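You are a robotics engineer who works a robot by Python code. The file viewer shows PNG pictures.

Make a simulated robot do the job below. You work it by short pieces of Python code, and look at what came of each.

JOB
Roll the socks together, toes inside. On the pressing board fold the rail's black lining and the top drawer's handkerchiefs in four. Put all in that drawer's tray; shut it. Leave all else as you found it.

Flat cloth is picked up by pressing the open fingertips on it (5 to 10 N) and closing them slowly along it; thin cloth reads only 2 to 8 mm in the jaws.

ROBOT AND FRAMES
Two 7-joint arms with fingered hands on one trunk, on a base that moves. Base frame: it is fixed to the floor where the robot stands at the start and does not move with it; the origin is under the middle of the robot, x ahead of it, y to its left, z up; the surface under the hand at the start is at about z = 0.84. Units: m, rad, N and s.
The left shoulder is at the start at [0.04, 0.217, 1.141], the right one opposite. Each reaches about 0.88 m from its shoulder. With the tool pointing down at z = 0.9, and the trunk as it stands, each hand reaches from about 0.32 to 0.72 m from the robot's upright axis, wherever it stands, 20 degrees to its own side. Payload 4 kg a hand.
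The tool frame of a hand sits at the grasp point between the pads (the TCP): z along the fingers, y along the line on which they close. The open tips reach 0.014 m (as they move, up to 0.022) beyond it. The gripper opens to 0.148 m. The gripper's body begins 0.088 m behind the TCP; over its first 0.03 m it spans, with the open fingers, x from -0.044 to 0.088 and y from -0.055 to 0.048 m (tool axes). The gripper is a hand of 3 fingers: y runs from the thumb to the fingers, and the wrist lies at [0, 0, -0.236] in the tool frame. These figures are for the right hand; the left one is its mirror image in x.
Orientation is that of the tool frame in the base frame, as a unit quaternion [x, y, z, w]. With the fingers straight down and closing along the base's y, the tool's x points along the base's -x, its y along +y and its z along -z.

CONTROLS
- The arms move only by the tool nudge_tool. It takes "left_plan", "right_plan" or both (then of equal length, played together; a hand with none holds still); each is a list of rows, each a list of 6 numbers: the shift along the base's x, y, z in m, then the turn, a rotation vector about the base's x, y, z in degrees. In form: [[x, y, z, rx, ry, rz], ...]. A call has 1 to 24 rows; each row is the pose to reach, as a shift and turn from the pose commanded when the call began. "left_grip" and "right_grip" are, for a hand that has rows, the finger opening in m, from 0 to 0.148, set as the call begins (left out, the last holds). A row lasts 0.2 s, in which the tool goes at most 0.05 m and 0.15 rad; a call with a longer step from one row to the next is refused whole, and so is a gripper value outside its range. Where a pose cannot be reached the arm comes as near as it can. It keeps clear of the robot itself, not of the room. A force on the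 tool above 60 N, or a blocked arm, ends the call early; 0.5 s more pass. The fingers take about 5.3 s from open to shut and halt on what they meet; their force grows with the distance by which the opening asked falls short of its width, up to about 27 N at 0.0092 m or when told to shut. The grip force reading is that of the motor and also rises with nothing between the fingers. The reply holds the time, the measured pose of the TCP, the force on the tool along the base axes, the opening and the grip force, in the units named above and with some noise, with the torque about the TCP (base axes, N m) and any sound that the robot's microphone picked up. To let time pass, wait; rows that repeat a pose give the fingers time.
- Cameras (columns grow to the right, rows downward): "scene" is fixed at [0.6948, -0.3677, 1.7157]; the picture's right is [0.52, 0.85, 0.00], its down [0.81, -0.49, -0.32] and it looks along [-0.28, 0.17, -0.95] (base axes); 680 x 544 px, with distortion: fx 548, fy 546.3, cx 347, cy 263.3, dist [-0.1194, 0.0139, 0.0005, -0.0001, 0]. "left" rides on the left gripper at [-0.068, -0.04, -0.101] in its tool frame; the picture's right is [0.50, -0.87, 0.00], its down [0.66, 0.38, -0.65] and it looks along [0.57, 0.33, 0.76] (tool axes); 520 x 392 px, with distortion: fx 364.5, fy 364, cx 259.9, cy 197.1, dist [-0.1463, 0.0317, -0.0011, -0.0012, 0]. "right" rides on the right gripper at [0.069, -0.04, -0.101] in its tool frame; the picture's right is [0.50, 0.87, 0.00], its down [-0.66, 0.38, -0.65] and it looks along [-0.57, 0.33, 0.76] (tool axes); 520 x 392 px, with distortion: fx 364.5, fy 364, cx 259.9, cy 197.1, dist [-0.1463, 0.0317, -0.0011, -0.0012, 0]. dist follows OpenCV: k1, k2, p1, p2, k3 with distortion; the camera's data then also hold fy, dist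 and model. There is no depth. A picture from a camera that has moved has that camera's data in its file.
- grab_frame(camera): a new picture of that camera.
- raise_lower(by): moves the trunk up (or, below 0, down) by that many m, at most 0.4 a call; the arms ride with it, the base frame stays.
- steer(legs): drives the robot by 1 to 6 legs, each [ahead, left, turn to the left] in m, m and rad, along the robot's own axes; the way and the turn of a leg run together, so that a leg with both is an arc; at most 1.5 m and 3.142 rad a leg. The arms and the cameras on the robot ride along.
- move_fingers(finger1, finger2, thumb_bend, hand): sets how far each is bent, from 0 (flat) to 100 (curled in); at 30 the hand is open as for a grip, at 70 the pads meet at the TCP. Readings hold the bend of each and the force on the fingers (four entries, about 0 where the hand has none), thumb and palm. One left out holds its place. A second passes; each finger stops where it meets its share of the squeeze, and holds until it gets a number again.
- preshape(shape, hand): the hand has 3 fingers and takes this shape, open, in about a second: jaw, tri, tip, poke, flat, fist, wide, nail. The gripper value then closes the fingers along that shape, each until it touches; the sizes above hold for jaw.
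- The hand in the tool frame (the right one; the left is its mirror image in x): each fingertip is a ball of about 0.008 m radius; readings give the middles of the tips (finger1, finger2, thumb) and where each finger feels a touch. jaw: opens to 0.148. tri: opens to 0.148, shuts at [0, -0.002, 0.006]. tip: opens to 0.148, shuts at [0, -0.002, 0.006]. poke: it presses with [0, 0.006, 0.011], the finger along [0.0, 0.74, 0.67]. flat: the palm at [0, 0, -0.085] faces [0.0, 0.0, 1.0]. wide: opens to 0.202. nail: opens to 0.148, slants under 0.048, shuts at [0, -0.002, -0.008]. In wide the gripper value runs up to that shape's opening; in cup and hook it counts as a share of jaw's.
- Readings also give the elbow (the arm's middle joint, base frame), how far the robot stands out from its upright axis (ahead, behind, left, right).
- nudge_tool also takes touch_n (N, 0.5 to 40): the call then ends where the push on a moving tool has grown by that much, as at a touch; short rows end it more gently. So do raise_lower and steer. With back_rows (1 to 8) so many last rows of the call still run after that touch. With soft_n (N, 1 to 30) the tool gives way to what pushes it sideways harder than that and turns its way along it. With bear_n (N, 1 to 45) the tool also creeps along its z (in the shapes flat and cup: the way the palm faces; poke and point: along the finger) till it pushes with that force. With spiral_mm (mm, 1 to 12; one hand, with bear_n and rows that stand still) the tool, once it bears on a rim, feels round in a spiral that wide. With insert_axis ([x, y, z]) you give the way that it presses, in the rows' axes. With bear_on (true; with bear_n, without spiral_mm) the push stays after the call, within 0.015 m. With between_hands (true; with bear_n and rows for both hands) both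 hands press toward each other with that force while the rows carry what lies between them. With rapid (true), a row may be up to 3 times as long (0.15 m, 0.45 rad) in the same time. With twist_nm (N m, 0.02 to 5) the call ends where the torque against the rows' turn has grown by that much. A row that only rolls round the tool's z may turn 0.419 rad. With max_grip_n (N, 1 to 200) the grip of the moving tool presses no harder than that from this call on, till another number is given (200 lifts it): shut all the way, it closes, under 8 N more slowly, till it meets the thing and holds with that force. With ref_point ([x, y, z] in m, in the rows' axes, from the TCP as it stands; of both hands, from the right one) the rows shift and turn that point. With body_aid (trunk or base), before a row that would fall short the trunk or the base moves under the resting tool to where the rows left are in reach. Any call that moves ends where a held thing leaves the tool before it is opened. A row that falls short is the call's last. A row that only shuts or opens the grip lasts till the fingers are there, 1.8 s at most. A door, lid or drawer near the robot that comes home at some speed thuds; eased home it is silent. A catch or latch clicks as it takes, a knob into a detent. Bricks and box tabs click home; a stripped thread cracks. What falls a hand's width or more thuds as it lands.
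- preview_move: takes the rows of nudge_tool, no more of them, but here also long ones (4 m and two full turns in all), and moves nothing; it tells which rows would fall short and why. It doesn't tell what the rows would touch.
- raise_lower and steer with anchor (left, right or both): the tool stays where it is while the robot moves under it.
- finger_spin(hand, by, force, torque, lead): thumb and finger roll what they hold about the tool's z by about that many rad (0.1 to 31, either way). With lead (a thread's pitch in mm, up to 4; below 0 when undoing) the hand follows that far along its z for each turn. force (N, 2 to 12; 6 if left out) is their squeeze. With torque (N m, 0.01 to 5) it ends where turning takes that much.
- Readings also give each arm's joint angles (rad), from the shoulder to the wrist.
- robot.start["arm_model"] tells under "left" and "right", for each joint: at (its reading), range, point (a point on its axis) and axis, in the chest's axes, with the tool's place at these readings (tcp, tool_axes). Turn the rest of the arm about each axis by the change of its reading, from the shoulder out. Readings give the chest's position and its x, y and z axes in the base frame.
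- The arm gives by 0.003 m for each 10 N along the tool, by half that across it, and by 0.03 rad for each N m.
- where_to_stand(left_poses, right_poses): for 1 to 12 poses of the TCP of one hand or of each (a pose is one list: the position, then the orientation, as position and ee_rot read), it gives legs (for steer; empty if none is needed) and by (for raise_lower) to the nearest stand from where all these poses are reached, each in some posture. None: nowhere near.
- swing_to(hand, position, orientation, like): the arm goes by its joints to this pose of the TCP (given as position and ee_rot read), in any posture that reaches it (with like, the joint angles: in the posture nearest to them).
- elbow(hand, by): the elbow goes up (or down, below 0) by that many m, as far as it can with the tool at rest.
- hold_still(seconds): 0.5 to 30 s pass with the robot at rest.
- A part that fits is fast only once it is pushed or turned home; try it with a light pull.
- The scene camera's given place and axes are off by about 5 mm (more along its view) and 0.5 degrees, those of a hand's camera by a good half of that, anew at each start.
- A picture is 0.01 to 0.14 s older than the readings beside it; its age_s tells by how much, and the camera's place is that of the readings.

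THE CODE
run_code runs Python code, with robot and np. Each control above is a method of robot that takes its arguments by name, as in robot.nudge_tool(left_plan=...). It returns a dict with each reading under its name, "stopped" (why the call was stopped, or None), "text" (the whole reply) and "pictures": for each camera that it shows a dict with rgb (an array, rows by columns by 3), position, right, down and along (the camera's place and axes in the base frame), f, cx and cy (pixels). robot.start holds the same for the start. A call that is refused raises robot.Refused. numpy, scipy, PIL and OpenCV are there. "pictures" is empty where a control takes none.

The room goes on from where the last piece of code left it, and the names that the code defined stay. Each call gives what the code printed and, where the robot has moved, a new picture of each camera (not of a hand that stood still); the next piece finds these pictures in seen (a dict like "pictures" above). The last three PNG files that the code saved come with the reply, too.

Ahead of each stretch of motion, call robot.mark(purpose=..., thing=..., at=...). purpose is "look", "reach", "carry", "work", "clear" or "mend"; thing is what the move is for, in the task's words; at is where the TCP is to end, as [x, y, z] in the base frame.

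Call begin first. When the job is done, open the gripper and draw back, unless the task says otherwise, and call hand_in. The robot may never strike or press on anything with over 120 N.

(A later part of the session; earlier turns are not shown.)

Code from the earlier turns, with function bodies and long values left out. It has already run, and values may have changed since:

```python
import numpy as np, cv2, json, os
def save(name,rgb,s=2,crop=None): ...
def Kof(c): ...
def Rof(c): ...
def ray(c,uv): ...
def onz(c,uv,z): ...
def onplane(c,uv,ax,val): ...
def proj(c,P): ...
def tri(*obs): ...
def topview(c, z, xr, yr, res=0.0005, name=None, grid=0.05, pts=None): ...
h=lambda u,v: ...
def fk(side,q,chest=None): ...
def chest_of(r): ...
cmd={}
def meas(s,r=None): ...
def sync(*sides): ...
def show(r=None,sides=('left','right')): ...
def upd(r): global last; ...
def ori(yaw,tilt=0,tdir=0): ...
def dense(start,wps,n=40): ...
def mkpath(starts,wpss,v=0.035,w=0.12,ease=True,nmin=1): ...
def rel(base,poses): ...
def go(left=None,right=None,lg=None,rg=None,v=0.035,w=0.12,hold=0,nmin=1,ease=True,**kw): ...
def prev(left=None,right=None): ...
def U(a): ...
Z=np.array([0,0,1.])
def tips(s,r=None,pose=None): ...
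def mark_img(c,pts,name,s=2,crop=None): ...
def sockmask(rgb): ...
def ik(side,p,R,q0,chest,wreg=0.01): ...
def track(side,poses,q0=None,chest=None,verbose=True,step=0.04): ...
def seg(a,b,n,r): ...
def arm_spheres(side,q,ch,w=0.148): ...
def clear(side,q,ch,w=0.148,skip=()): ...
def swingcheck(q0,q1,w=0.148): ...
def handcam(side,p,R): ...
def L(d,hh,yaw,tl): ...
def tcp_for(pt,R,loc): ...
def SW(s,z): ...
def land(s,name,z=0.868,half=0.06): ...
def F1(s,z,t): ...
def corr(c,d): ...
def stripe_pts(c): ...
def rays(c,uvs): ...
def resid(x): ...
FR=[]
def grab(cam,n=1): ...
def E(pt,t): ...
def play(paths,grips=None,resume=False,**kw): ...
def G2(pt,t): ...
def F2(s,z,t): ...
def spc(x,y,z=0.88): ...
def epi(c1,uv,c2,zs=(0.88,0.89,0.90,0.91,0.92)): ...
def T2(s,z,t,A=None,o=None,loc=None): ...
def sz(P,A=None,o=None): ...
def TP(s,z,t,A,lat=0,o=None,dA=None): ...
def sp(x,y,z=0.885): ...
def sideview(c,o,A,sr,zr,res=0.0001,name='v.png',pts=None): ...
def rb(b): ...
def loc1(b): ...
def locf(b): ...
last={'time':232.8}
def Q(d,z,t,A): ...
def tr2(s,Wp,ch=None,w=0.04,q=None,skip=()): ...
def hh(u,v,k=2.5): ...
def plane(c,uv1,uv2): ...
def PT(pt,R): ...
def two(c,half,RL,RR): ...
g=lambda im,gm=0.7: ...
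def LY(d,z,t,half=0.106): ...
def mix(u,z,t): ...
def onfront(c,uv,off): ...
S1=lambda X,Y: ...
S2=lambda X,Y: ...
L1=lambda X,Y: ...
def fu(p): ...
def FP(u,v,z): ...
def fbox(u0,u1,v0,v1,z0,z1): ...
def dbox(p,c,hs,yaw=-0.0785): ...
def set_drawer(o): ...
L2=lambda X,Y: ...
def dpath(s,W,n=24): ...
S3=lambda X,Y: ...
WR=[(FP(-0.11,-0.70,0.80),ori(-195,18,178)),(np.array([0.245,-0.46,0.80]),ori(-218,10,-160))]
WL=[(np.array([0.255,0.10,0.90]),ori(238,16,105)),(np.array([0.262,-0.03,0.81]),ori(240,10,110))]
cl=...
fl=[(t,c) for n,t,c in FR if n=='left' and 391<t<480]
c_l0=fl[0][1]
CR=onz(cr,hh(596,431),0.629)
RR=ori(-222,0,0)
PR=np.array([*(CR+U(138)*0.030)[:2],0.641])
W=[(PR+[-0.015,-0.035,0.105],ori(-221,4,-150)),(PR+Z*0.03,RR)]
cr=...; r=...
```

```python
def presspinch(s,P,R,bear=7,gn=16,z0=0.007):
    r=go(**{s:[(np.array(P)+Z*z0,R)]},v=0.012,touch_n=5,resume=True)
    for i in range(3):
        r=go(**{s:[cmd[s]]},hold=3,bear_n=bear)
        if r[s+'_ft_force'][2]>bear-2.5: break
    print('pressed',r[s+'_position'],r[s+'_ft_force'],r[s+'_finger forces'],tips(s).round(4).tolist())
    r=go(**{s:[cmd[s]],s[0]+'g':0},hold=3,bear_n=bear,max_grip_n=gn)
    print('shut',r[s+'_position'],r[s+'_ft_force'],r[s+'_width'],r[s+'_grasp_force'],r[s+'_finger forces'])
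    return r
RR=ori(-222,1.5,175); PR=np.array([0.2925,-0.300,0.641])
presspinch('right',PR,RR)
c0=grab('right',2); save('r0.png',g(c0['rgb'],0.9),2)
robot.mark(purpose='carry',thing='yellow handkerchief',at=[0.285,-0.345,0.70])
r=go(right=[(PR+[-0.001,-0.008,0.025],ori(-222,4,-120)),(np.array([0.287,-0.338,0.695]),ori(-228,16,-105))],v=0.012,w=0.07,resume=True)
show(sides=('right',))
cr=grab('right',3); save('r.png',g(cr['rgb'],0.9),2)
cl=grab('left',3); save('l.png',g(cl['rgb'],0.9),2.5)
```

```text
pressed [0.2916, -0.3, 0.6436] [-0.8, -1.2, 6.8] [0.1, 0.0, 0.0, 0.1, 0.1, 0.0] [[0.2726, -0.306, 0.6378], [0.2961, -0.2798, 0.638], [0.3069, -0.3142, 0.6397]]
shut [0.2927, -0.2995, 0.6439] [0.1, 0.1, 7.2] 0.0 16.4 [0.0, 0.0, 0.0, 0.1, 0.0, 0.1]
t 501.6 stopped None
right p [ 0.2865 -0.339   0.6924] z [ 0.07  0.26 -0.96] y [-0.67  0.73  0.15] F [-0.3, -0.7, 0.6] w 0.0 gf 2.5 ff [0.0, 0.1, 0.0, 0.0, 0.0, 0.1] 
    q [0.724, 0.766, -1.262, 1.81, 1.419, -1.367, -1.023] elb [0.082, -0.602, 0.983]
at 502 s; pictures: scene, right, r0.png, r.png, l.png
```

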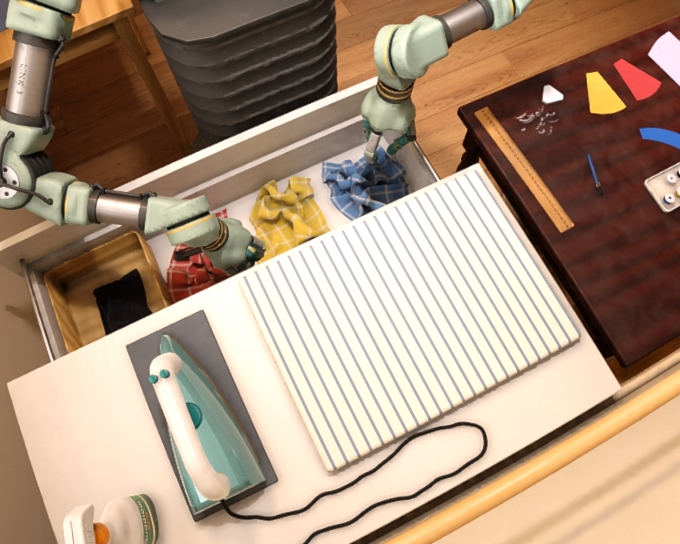

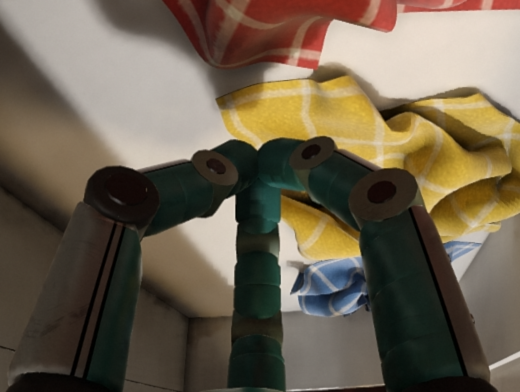

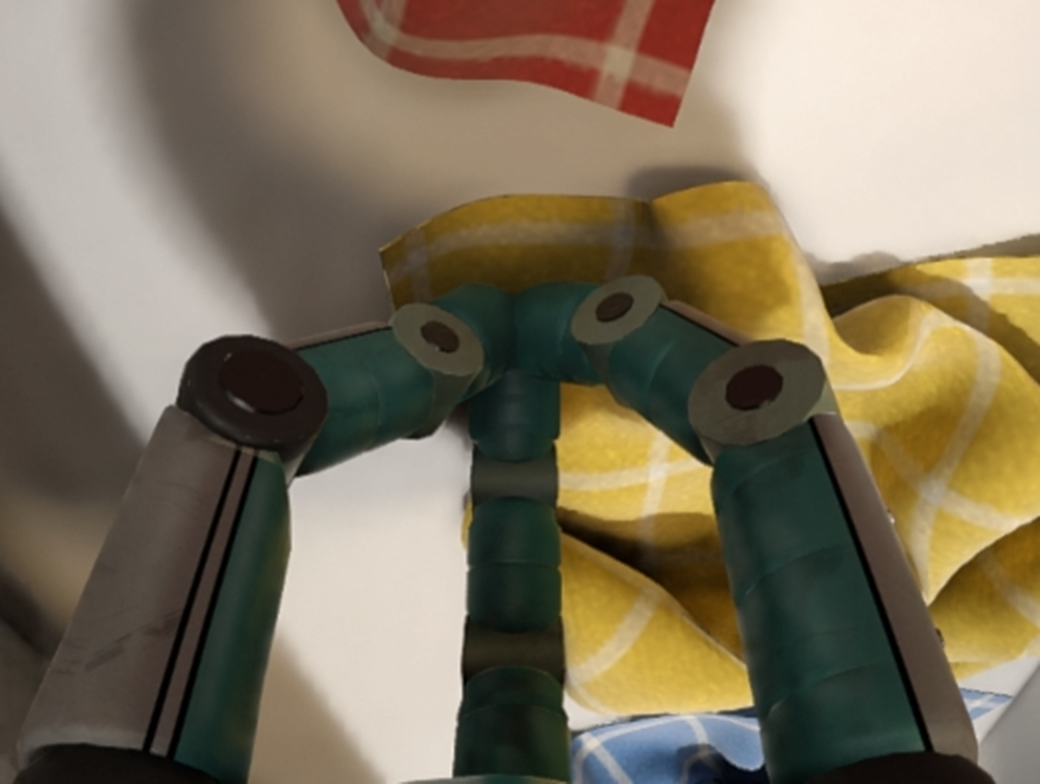

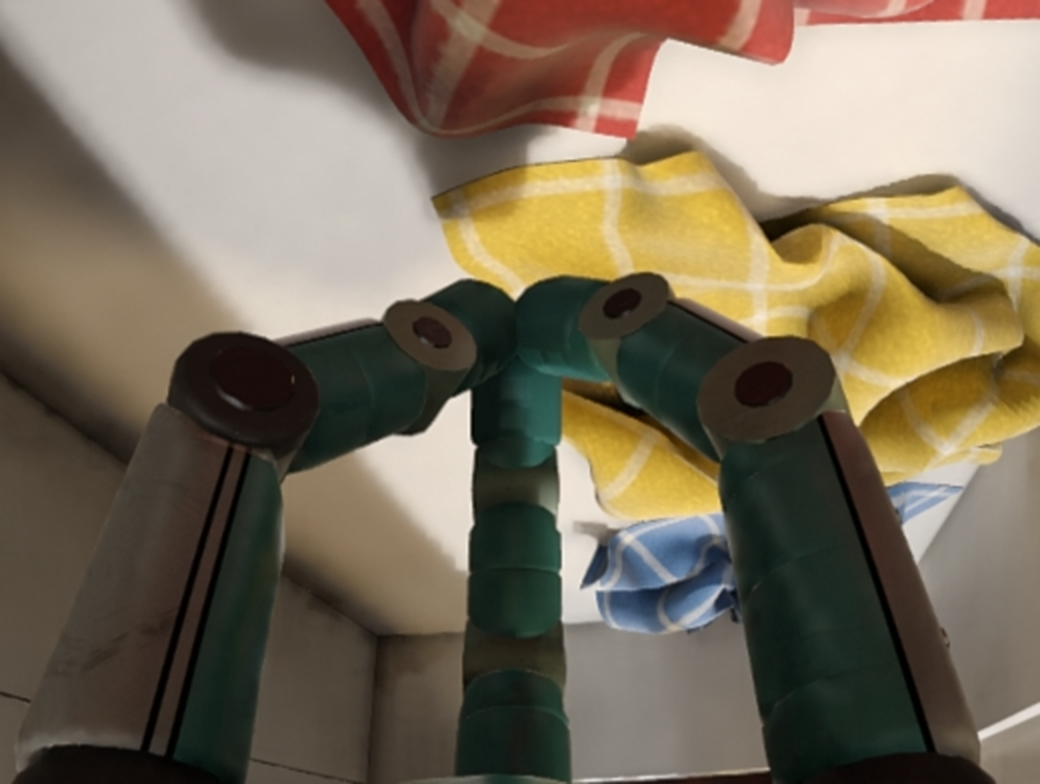

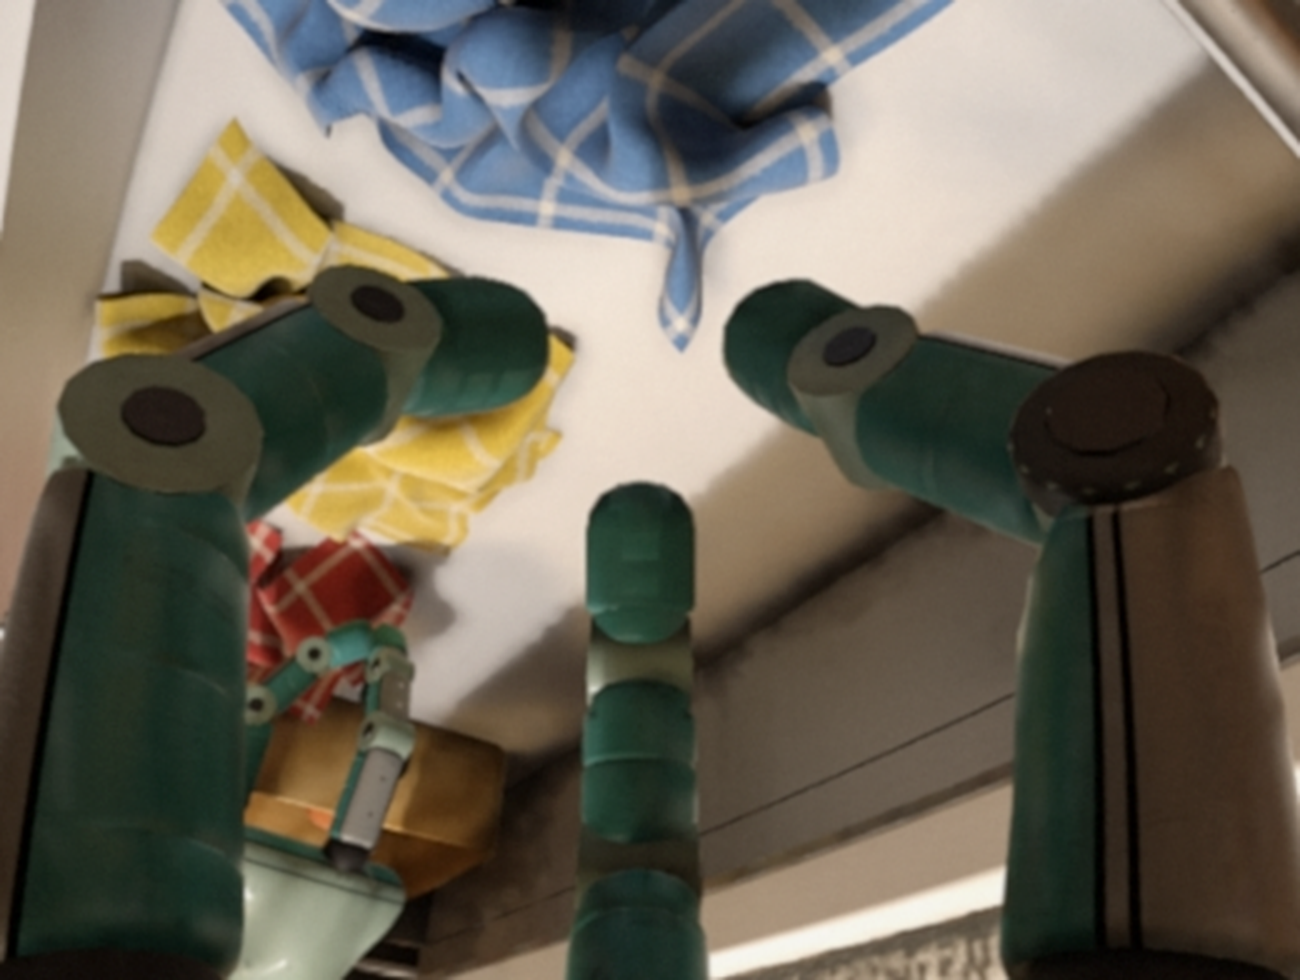

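```python
print(tri((cr,hh(432,200,2)),(cl,hh(449,549))), onz(cr,hh(432,200,2),0.629))
CR=onz(cr,hh(432,200,2),0.630)
RR=ori(-222,1.0,-42); PR=np.array([*(CR+U(138)*0.036)[:2],0.642])
robot.mark(purpose='mend',thing='yellow handkerchief',at=list(map(float,PR)))
r=go(right=[(PR+[0,-0.008,0.045],ori(-224,5,-100)),(PR+Z*0.022,RR)],rg=0.042,v=0.012,w=0.06)
show(sides=('right',)); print(last['right_wrist_torque'],last['right_fingertips'])
cr=land('right','t.png',z=0.630,half=0.06); save('r.png',g(cr['rgb'],0.9),2)
```

```text
(array([ 0.312 , -0.3287,  0.6262]), [0.0008, 0.0008]) [ 0.3116 -0.3307  0.629 ]
t 503.5 stopped None
right p [ 0.2832 -0.3079  0.661 ] z [-0.01  0.01 -1.  ] y [-0.74  0.67  0.02] F [0.2, -1.8, 0.6] w 0.0428 gf 0.0 ff [0.0, 0.1, 0.0, 0.1, 0.0, 0.0] 
    q [0.813, 0.548, -1.426, 1.689, 1.412, -1.656, -0.834] elb [0.134, -0.538, 0.967]
[0.28, 0.05, 0.0] [[0.0244, 0.015, 0.007], [-0.0245, 0.0143, 0.0064], [-0.0002, -0.0295, 0.0064]]
at 504 s; pictures: scene, right, t.png, r.png
```

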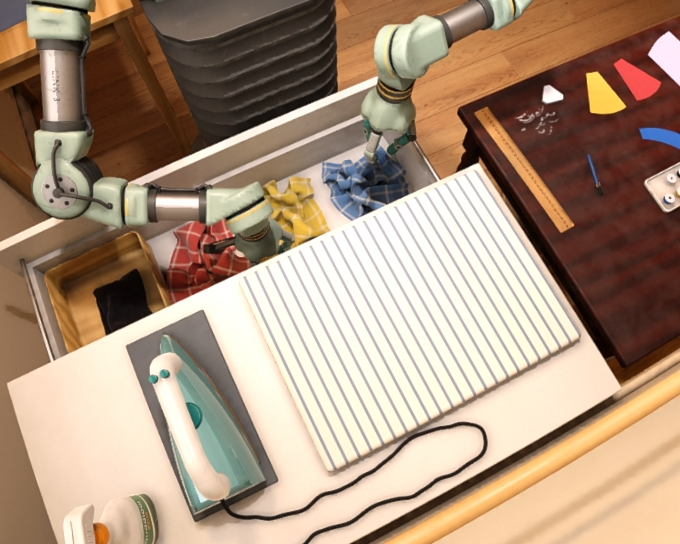

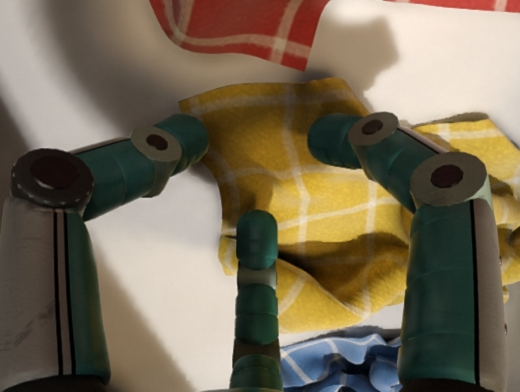

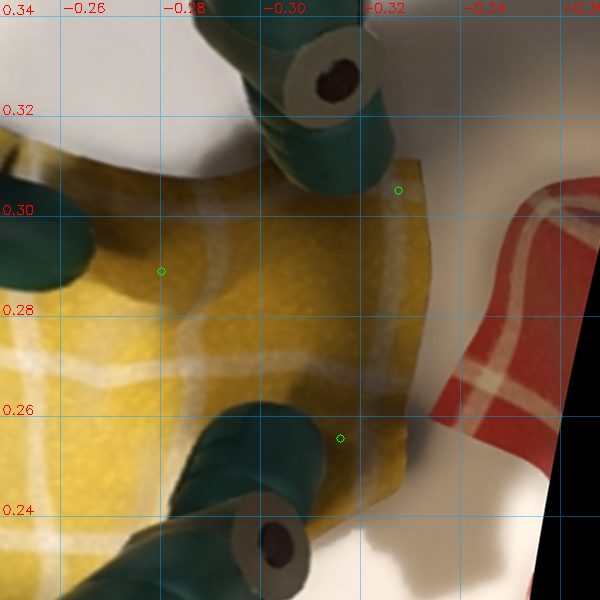

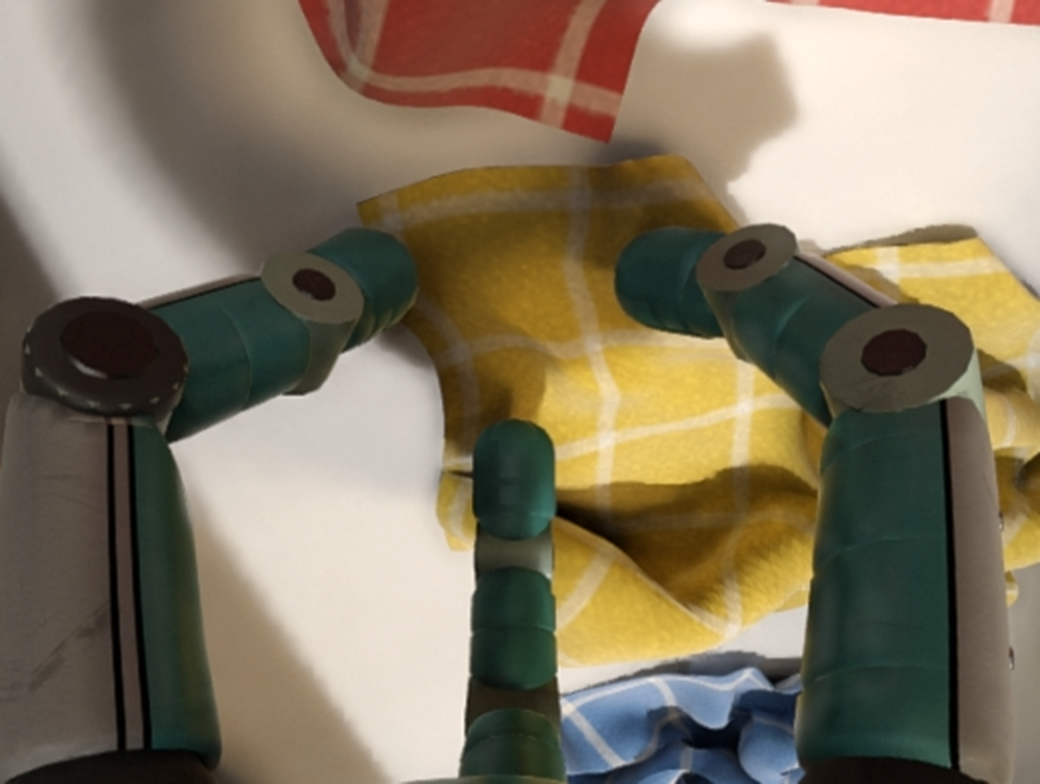

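```python
PR=np.array([0.2835,-0.3068,0.642])
presspinch('right',PR,RR,bear=8,gn=22)
print(last['right_wrist_torque'])
c0=grab('right',2); save('r0.png',g(c0['rgb'],0.9),2)
robot.mark(purpose='carry',thing='yellow handkerchief',at=[0.282,-0.33,0.69])
r=go(right=[(PR+[0,-0.002,0.022],ori(-222,2,-100)),(np.array([0.282,-0.326,0.69]),ori(-228,16,-105))],v=0.008,w=0.06,resume=True)
show(sides=('right',))
cr=grab('right',3); save('r.png',g(cr['rgb'],0.9),2)
cl=grab('left',3); save('l.png',g(cl['rgb'],0.9),2.5)
```

```text
pressed [0.2831, -0.3076, 0.6436] [-0.6, -2.1, 10.1] [0.0, 0.1, 0.0, 0.0, 0.0, 0.0] [[0.2555, -0.3155, 0.6367], [0.2889, -0.2798, 0.6375], [0.3042, -0.3266, 0.6389]]
shut [0.2832, -0.3064, 0.6446] [-0.3, -0.7, 8.1] 0.0004 22.3 [0.0, 0.1, 0.0, 0.0, 0.0, 0.0]
[0.26, 0.0, -0.01]
t 510.7 stopped None
right p [ 0.2809 -0.3276  0.6874] z [ 0.07  0.27 -0.96] y [-0.67  0.72  0.15] F [0.5, 0.1, 1.0] w 0.0004 gf 22.1 ff [0.0, 0.0, 0.1, 0.0, 0.0, 0.1] 
    q [0.721, 0.75, -1.283, 1.817, 1.395, -1.354, -1.002] elb [0.084, -0.597, 0.979]
at 514 s; pictures: scene, right, r0.png, r.png, l.png
```

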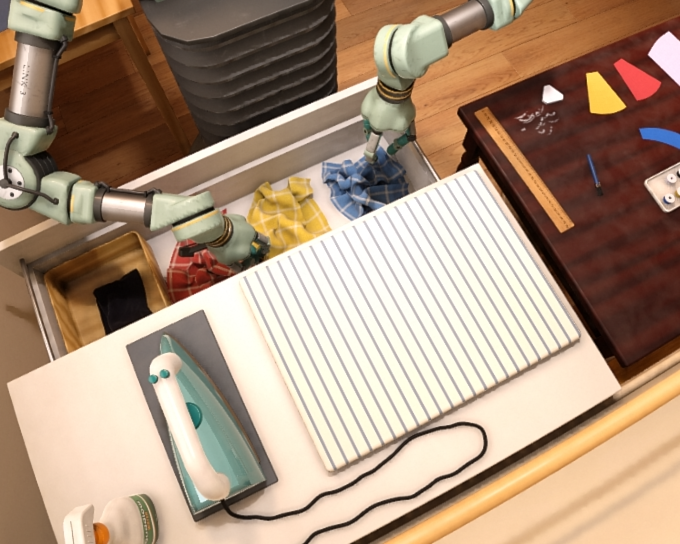

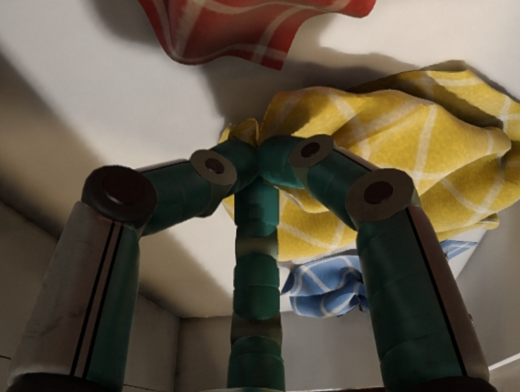

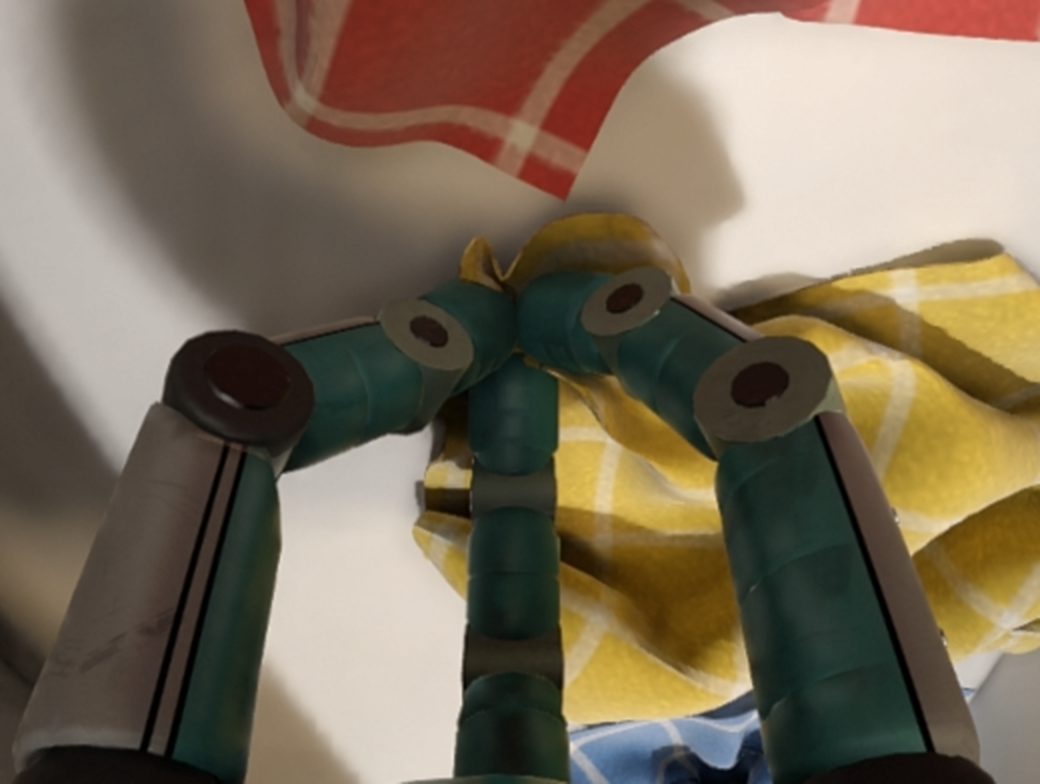

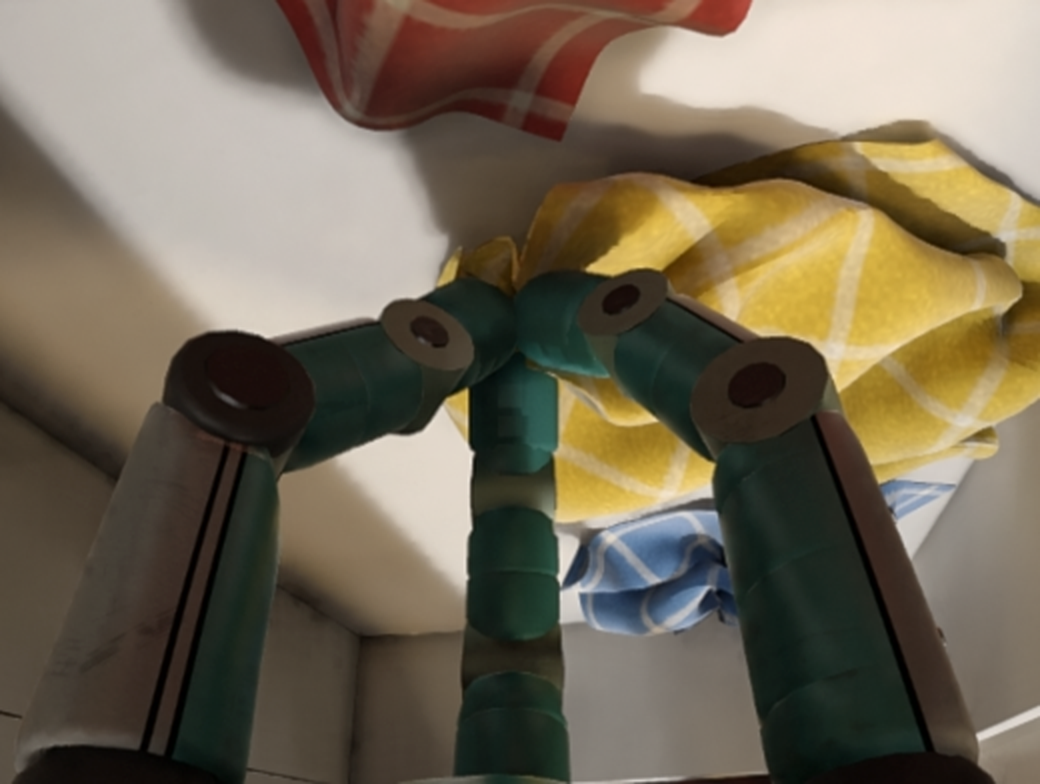

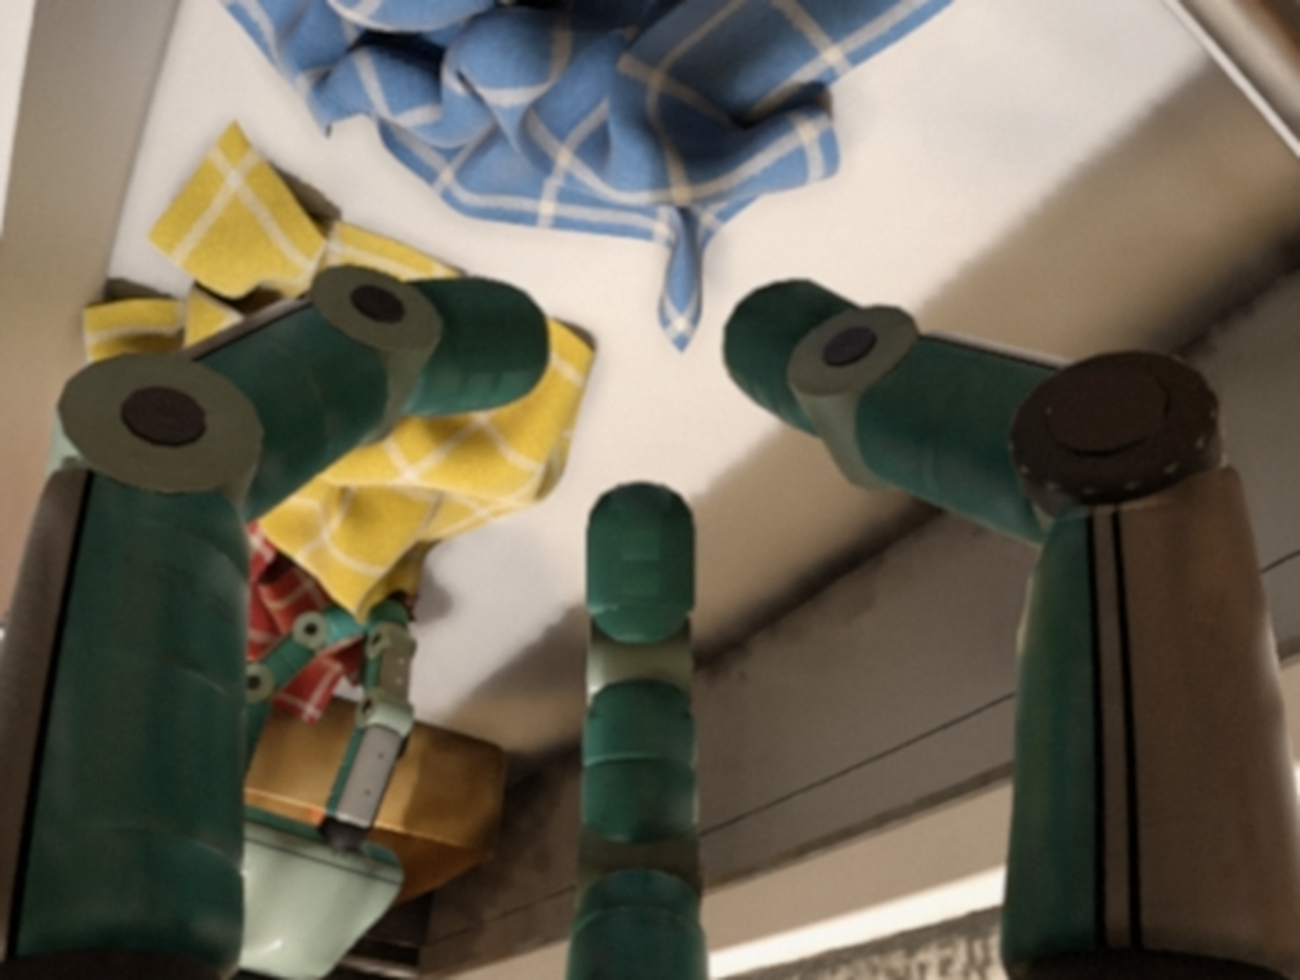

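```python
CL=onz(cl,hh(596,347),0.633); print(CL)
RL=ori(226,1.0,46); PL=np.array([*(CL+U(226)*0.036)[:2],0.642])
WL=[(PL+[-0.008,0.06,0.115],ori(232,6,100)),(PL+[0,0.008,0.06],ori(227,2,70)),(PL+Z*0.035,RL)]
pr_=cmd['right']; PR2=(np.array([0.280,-0.345,0.695]),ori(-230,20,-100))
WR=[((pr_[0]+PR2[0])/2,ori(-229,18,-102)),PR2,PR2]
tr2('left',WL+[(PL,RL)],w=0.042,skip=('dfloor',)); r=prev(left=WL+[(PL,RL)],right=WR+[PR2])
```

```text
[ 0.311  -0.1611  0.633 ]
[ 0.28 -0.13  0.76] err 0.000 0.0 q [ 1.13  0.41 -1.67  1.91 -2.56  1.62  2.06] elb [0.26 0.17 1.04] wr [ 0.27 -0.1   0.99]
       [('top', 0.063), ('board', 0.073), ('panel', 0.096)]
[ 0.29 -0.18  0.7 ] err 0.000 0.0 q [ 1.08  0.2  -1.73  1.6  -2.53  1.57  1.92] elb [0.26 0.1  1.01] wr [ 0.29 -0.17  0.94]
       [('top', 0.038), ('board', 0.047), ('dfront', 0.098)]
[ 0.29 -0.19  0.68] err 0.000 0.0 q [ 1.04  0.15 -1.75  1.5  -2.53  1.54  1.89] elb [0.26 0.08 1.  ] wr [ 0.29 -0.18  0.91]
       [('top', 0.031), ('board', 0.033), ('dfront', 0.098)]
[ 0.29 -0.19  0.64] err 0.000 0.0 q [ 0.98  0.13 -1.75  1.39 -2.54  1.47  1.87] elb [0.24 0.07 0.98] wr [ 0.29 -0.18  0.88]
       [('top', 0.013), ('board', 0.023), ('body', 0.092)]
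every row is in reach
left fingertips at the last pose, as now bent (base frame): [[0.264, -0.181, 0.636], [0.293, -0.209, 0.635], [0.302, -0.171, 0.634]]
right fingertips at the last pose, as now bent (base frame): [[0.271, -0.346, 0.684], [0.282, -0.336, 0.69], [0.285, -0.35, 0.685]]
at 517 s; pictures: scene
```

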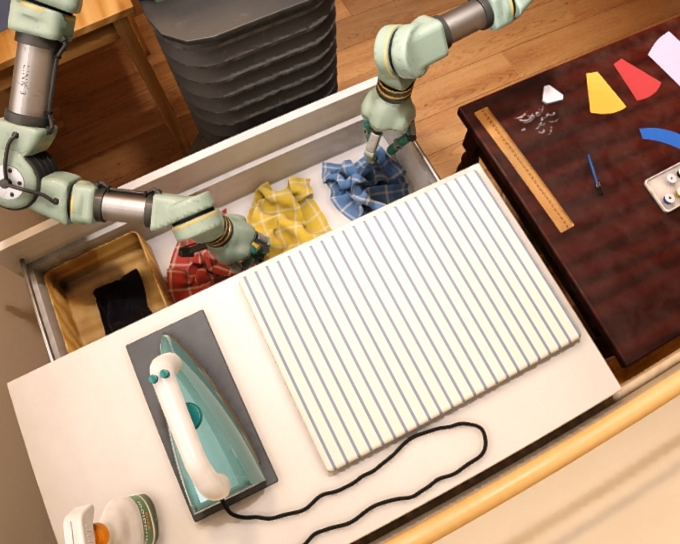

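```python
r=prev(left=WL+[(PL,RL)])
robot.mark(purpose='reach',thing='yellow handkerchief',at=list(map(float,PL)))
if 'every row' in r['text']: r=go(left=WL,lg=0.042,v=0.028)
else: r=go(left=WL,right=WR,lg=0.042,v=0.028,resume=True)
show()
cl=land('left','t.png',z=0.632,half=0.06); save('l.png',g(cl['rgb'],0.8),2)
```

```text
every row is in reach
left fingertips at the last pose, as now bent (base frame): [[0.264, -0.181, 0.636], [0.293, -0.209, 0.635], [0.302, -0.171, 0.634]]
t 522.1 stopped None
left p [ 0.2863 -0.187   0.6756] z [-0.01 -0.01 -1.  ] y [-0.69 -0.72  0.02] F [-0.3, -0.6, 1.1] w 0.0418 gf 0.1 ff [0.1, 0.0, 0.0, 0.0, 0.0, 0.0] 
    q [1.042, 0.157, -1.749, 1.511, -2.538, 1.545, 1.902] elb [0.256, 0.08, 1.0]
right p [ 0.281 -0.328  0.687] z [ 0.07  0.27 -0.96] y [-0.67  0.72  0.15] F [0.1, 0.1, 0.7] w 0.0004 gf 22.0 ff [0.0, 0.0, 0.1, 0.0, 0.0, 0.0] 
    q [0.719, 0.749, -1.283, 1.815, 1.395, -1.353, -1.004] elb [0.084, -0.597, 0.979]
at 523 s; pictures: scene, left, t.png, l.png
```

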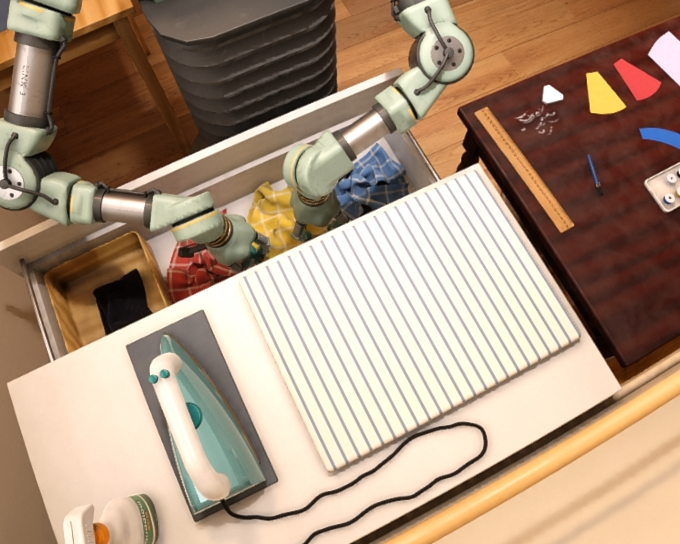

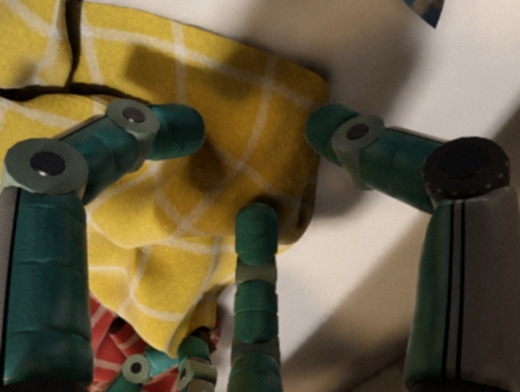

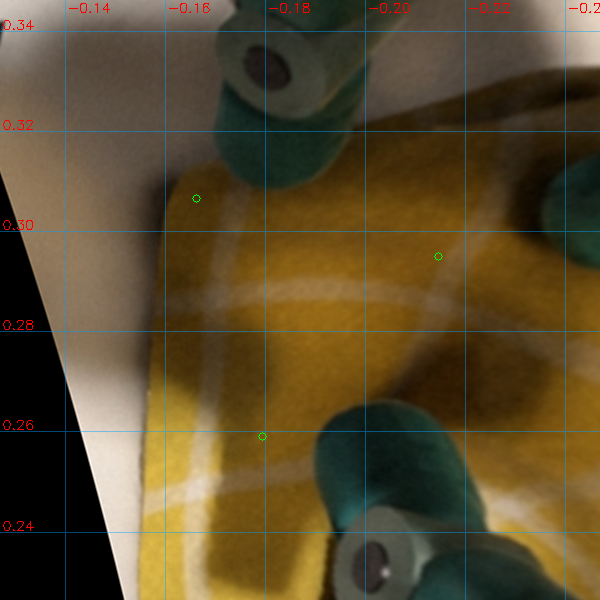

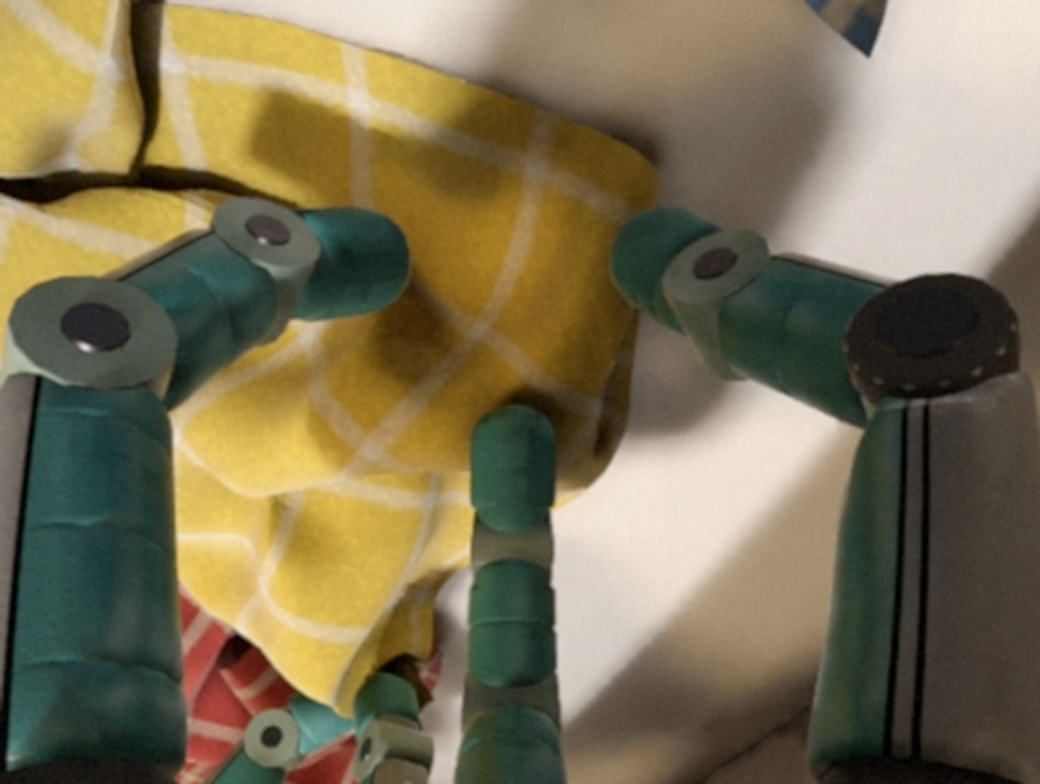

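```python
RL=ori(202,0.5,22); PL=np.array([0.2945,-0.181,0.642])
tr2('left',[(PL+Z*0.025,RL),(PL,RL)],w=0.042,skip=('dfloor',))
robot.mark(purpose='reach',thing='yellow handkerchief',at=list(map(float,PL)))
r=go(left=[(PL+[0.002,0,0.027],ori(204,1,175))],v=0.012,w=0.12)
c0=grab('left',2); save('l0.png',g(c0['rgb'],0.8),2)
RL=ori(202,1.0,200)
presspinch('left',PL,RL,bear=8,gn=22)
c0=grab('left',2); save('l1.png',g(c0['rgb'],0.8),2)
robot.mark(purpose='carry',thing='yellow handkerchief',at=[0.285,-0.15,0.70])
r=go(left=[(PL+[-0.002,0.002,0.022],ori(204,2,120)),(np.array([0.288,-0.165,0.695]),ori(215,12,105))],v=0.008,w=0.06,resume=True)
show()
cl=grab('left',3); save('l.png',g(cl['rgb'],0.8),2)
```

```text
[ 0.29 -0.18  0.67] err 0.000 0.0 q [ 1.08  0.14 -1.83  1.45 -2.45  1.44  1.51] elb [0.26 0.08 1.01] wr [ 0.3  -0.18  0.9 ]
       [('top', 0.019), ('board', 0.023), ('body', 0.091)]
[ 0.29 -0.18  0.64] err 0.000 0.0 q [ 1.04  0.12 -1.84  1.38 -2.45  1.39  1.49] elb [0.25 0.07 1.  ] wr [ 0.3  -0.18  0.88]
       [('top', 0.006), ('board', 0.016), ('body', 0.078)]
pressed [0.2945, -0.1823, 0.6435] [0.1, 0.4, 9.9] [0.0, 0.0, 0.0, 0.0, 0.0, 0.1] [[0.2728, -0.1653, 0.6376], [0.2911, -0.2098, 0.6386], [0.3218, -0.1716, 0.6381]]
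shut [0.2955, -0.1823, 0.6444] [0.8, -0.7, 7.9] 0.0004 22.0 [0.1, 0.1, 0.1, 0.1, 0.0, 0.0]
t 534.8 stopped None
left p [ 0.2867 -0.1639  0.6926] z [ 0.05 -0.2  -0.98] y [-0.82 -0.56  0.07] F [0.1, -0.8, 1.1] w 0.0004 gf 22.3 ff [0.1, 0.0, 0.0, 0.1, 0.0, 0.1] 
    q [1.014, 0.354, -1.709, 1.744, -2.601, 1.372, 1.808] elb [0.246, 0.152, 1.0]
right p [ 0.2811 -0.3281  0.6869] z [ 0.07  0.27 -0.96] y [-0.67  0.72  0.15] F [0.3, 0.2, 1.0] w 0.0004 gf 22.2 ff [0.0, 0.1, 0.0, 0.1, 0.1, 0.2] 
    q [0.719, 0.75, -1.283, 1.815, 1.395, -1.353, -1.004] elb [0.084, -0.597, 0.979]
at 535 s; pictures: scene, left, l0.png, l1.png, l.png
```

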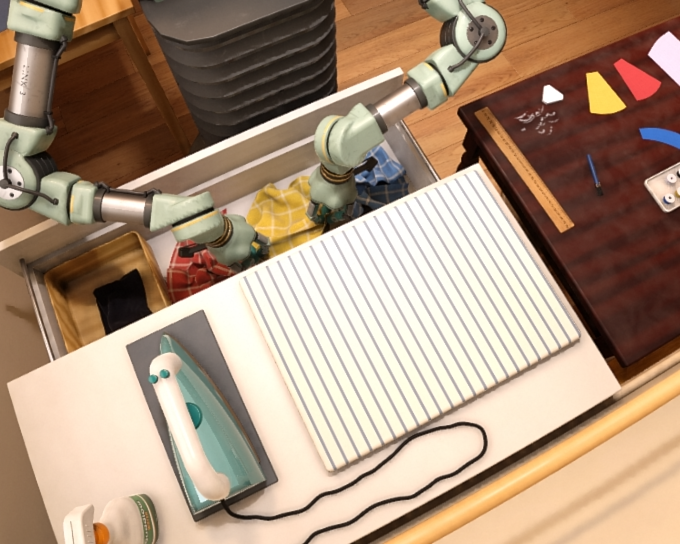

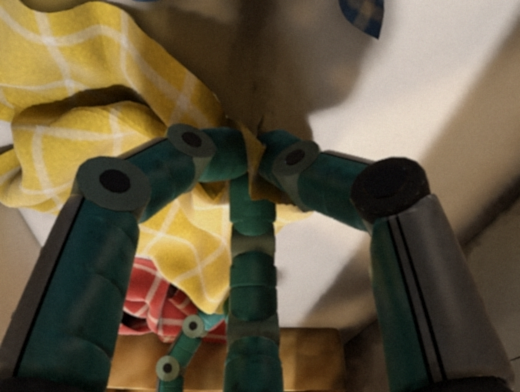

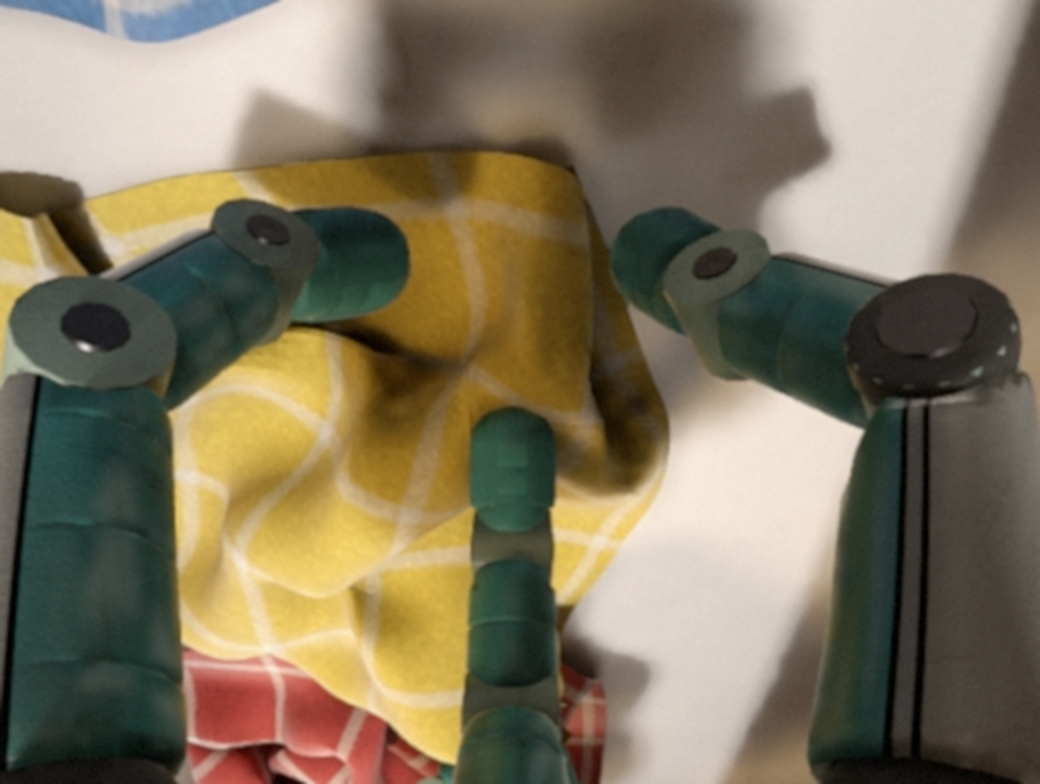

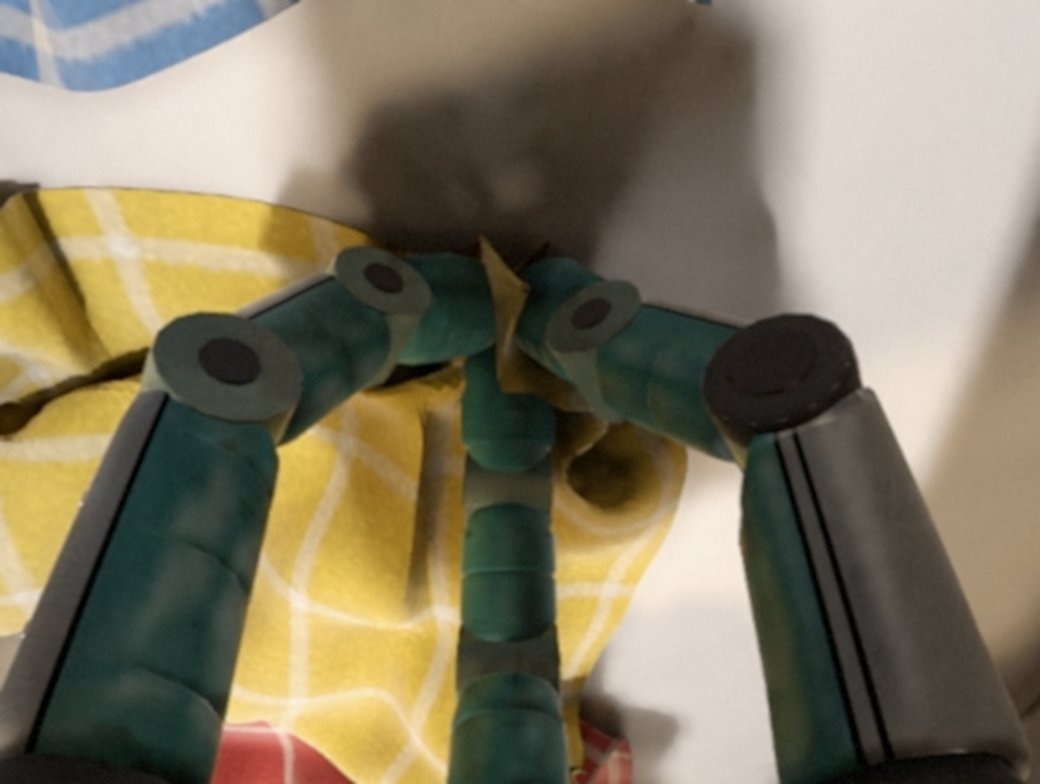

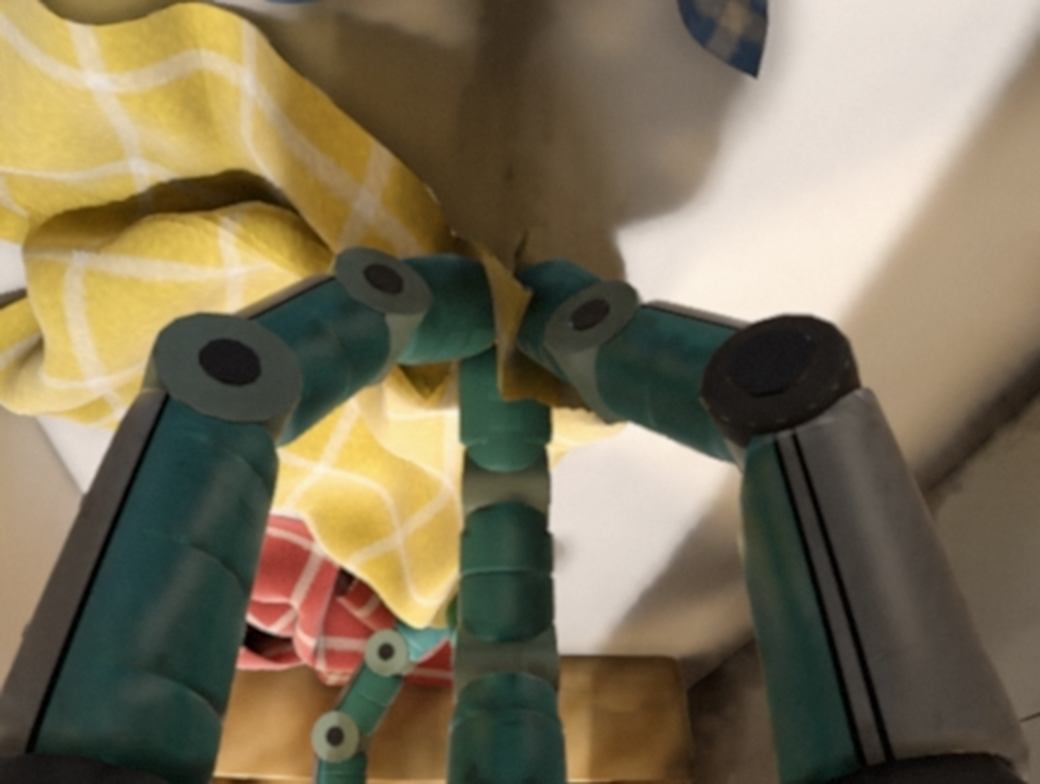

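```python
RL=ori(210,14,110); RR=ori(-226,14,-118)
robot.mark(purpose='carry',thing='yellow handkerchief',at=[0.28,-0.24,0.98])
def both(c,half,RL,RR): return two(c,half,RL,RR)
Ws=[both([0.275,-0.245,0.78],0.088,RL,RR),both([0.275,-0.242,0.89],0.093,RL,RR),both([0.285,-0.24,0.98],0.095,RL,RR)]
WL=[w[0] for w in Ws]; WR=[w[1] for w in Ws]
tr2('left',WL,w=0); tr2('right',WR,w=0); r=prev(left=WL,right=WR)
if 'every row' in r['text']:
    r=go(left=WL,right=WR,v=0.022,resume=True)
    show()
    cs=grab('scene',3); save('s.png',g(cs['rgb'],0.9),4,crop=(150,70,430,320))
    cl=grab('left',3); save('l.png',g(cl['rgb'],0.8),2)
    cr=grab('right',3); save('r.png',g(cr['rgb'],0.8),2)
```

```text
[ 0.28 -0.16  0.79] err 0.000 0.0 q [ 1.18  0.42 -1.69  1.99 -2.56  1.5   1.81] elb [0.27 0.17 1.05] wr [ 0.26 -0.1   1.01]
       [('top', 0.057), ('board', 0.076), ('panel', 0.109)]
[ 0.28 -0.15  0.9 ] err 0.000 0.0 q [ 1.38  0.45 -1.58  2.14 -2.39  1.65  1.8 ] elb [0.29 0.18 1.13] wr [ 0.26 -0.09  1.12]
       [('top', 0.096), ('board', 0.096), ('panel', 0.15)]
[ 0.29 -0.14  0.99] err 0.000 0.0 q [ 1.55  0.46 -1.46  2.13 -2.19  1.75  1.73] elb [0.29 0.19 1.19] wr [ 0.27 -0.09  1.21]
       [('board', 0.146), ('top', 0.153), ('panel', 0.225)]
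[ 0.27 -0.33  0.79] err 0.000 0.0 q [ 0.89  0.84 -1.3   2.11  1.52 -1.58 -0.75] elb [ 0.1  -0.62  1.03] wr [ 0.24 -0.38  1.01]
       [('top', 0.06), ('board', 0.079), ('panel', 0.108)]
[ 0.27 -0.34  0.9 ] err 0.000 0.0 q [ 1.17  0.89 -1.3   2.25  1.85 -1.74 -0.57] elb [ 0.12 -0.64  1.1 ] wr [ 0.24 -0.39  1.12]
       [('top', 0.097), ('board', 0.098), ('iron', 0.129)]
[ 0.28 -0.34  0.99] err 0.000 0.0 q [ 1.43  0.88 -1.29  2.23  2.14 -1.84 -0.5 ] elb [ 0.14 -0.64  1.16] wr [ 0.25 -0.39  1.21]
       [('board', 0.146), ('top', 0.153), ('iron', 0.153)]
every row is in reach
left fingertips at the last pose, as now bent (base frame): [[0.283, -0.14, 0.976], [0.29, -0.152, 0.98], [0.297, -0.14, 0.977]]
right fingertips at the last pose, as now bent (base frame): [[0.268, -0.338, 0.974], [0.279, -0.327, 0.979], [0.282, -0.342, 0.976]]
t 538.4 stopped None
left p [ 0.2902 -0.1454  0.9835] z [ 0.08 -0.23 -0.97] y [-0.87 -0.49  0.05] F [-0.8, -10.4, -0.3] w 0.0004 gf 21.6 ff [0.1, 0.1, 0.0, 0.0, 0.1, 0.0] 
    q [1.546, 0.463, -1.45, 2.15, -2.199, 1.763, 1.737] elb [0.292, 0.186, 1.184]
right p [ 0.2759 -0.3358  0.9833] z [ 0.12  0.22 -0.97] y [-0.7   0.71  0.08] F [2.1, 9.4, 0.3] w 0.0 gf 22.0 ff [0.0, 0.0, 0.0, 0.0, 0.0, 0.1] 
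    q [1.412, 0.887, -1.271, 2.258, 2.133, -1.843, -0.476] elb [0.136, -0.638, 1.158]
at 539 s; pictures: scene, right, left, s.png, l.png, r.png
```

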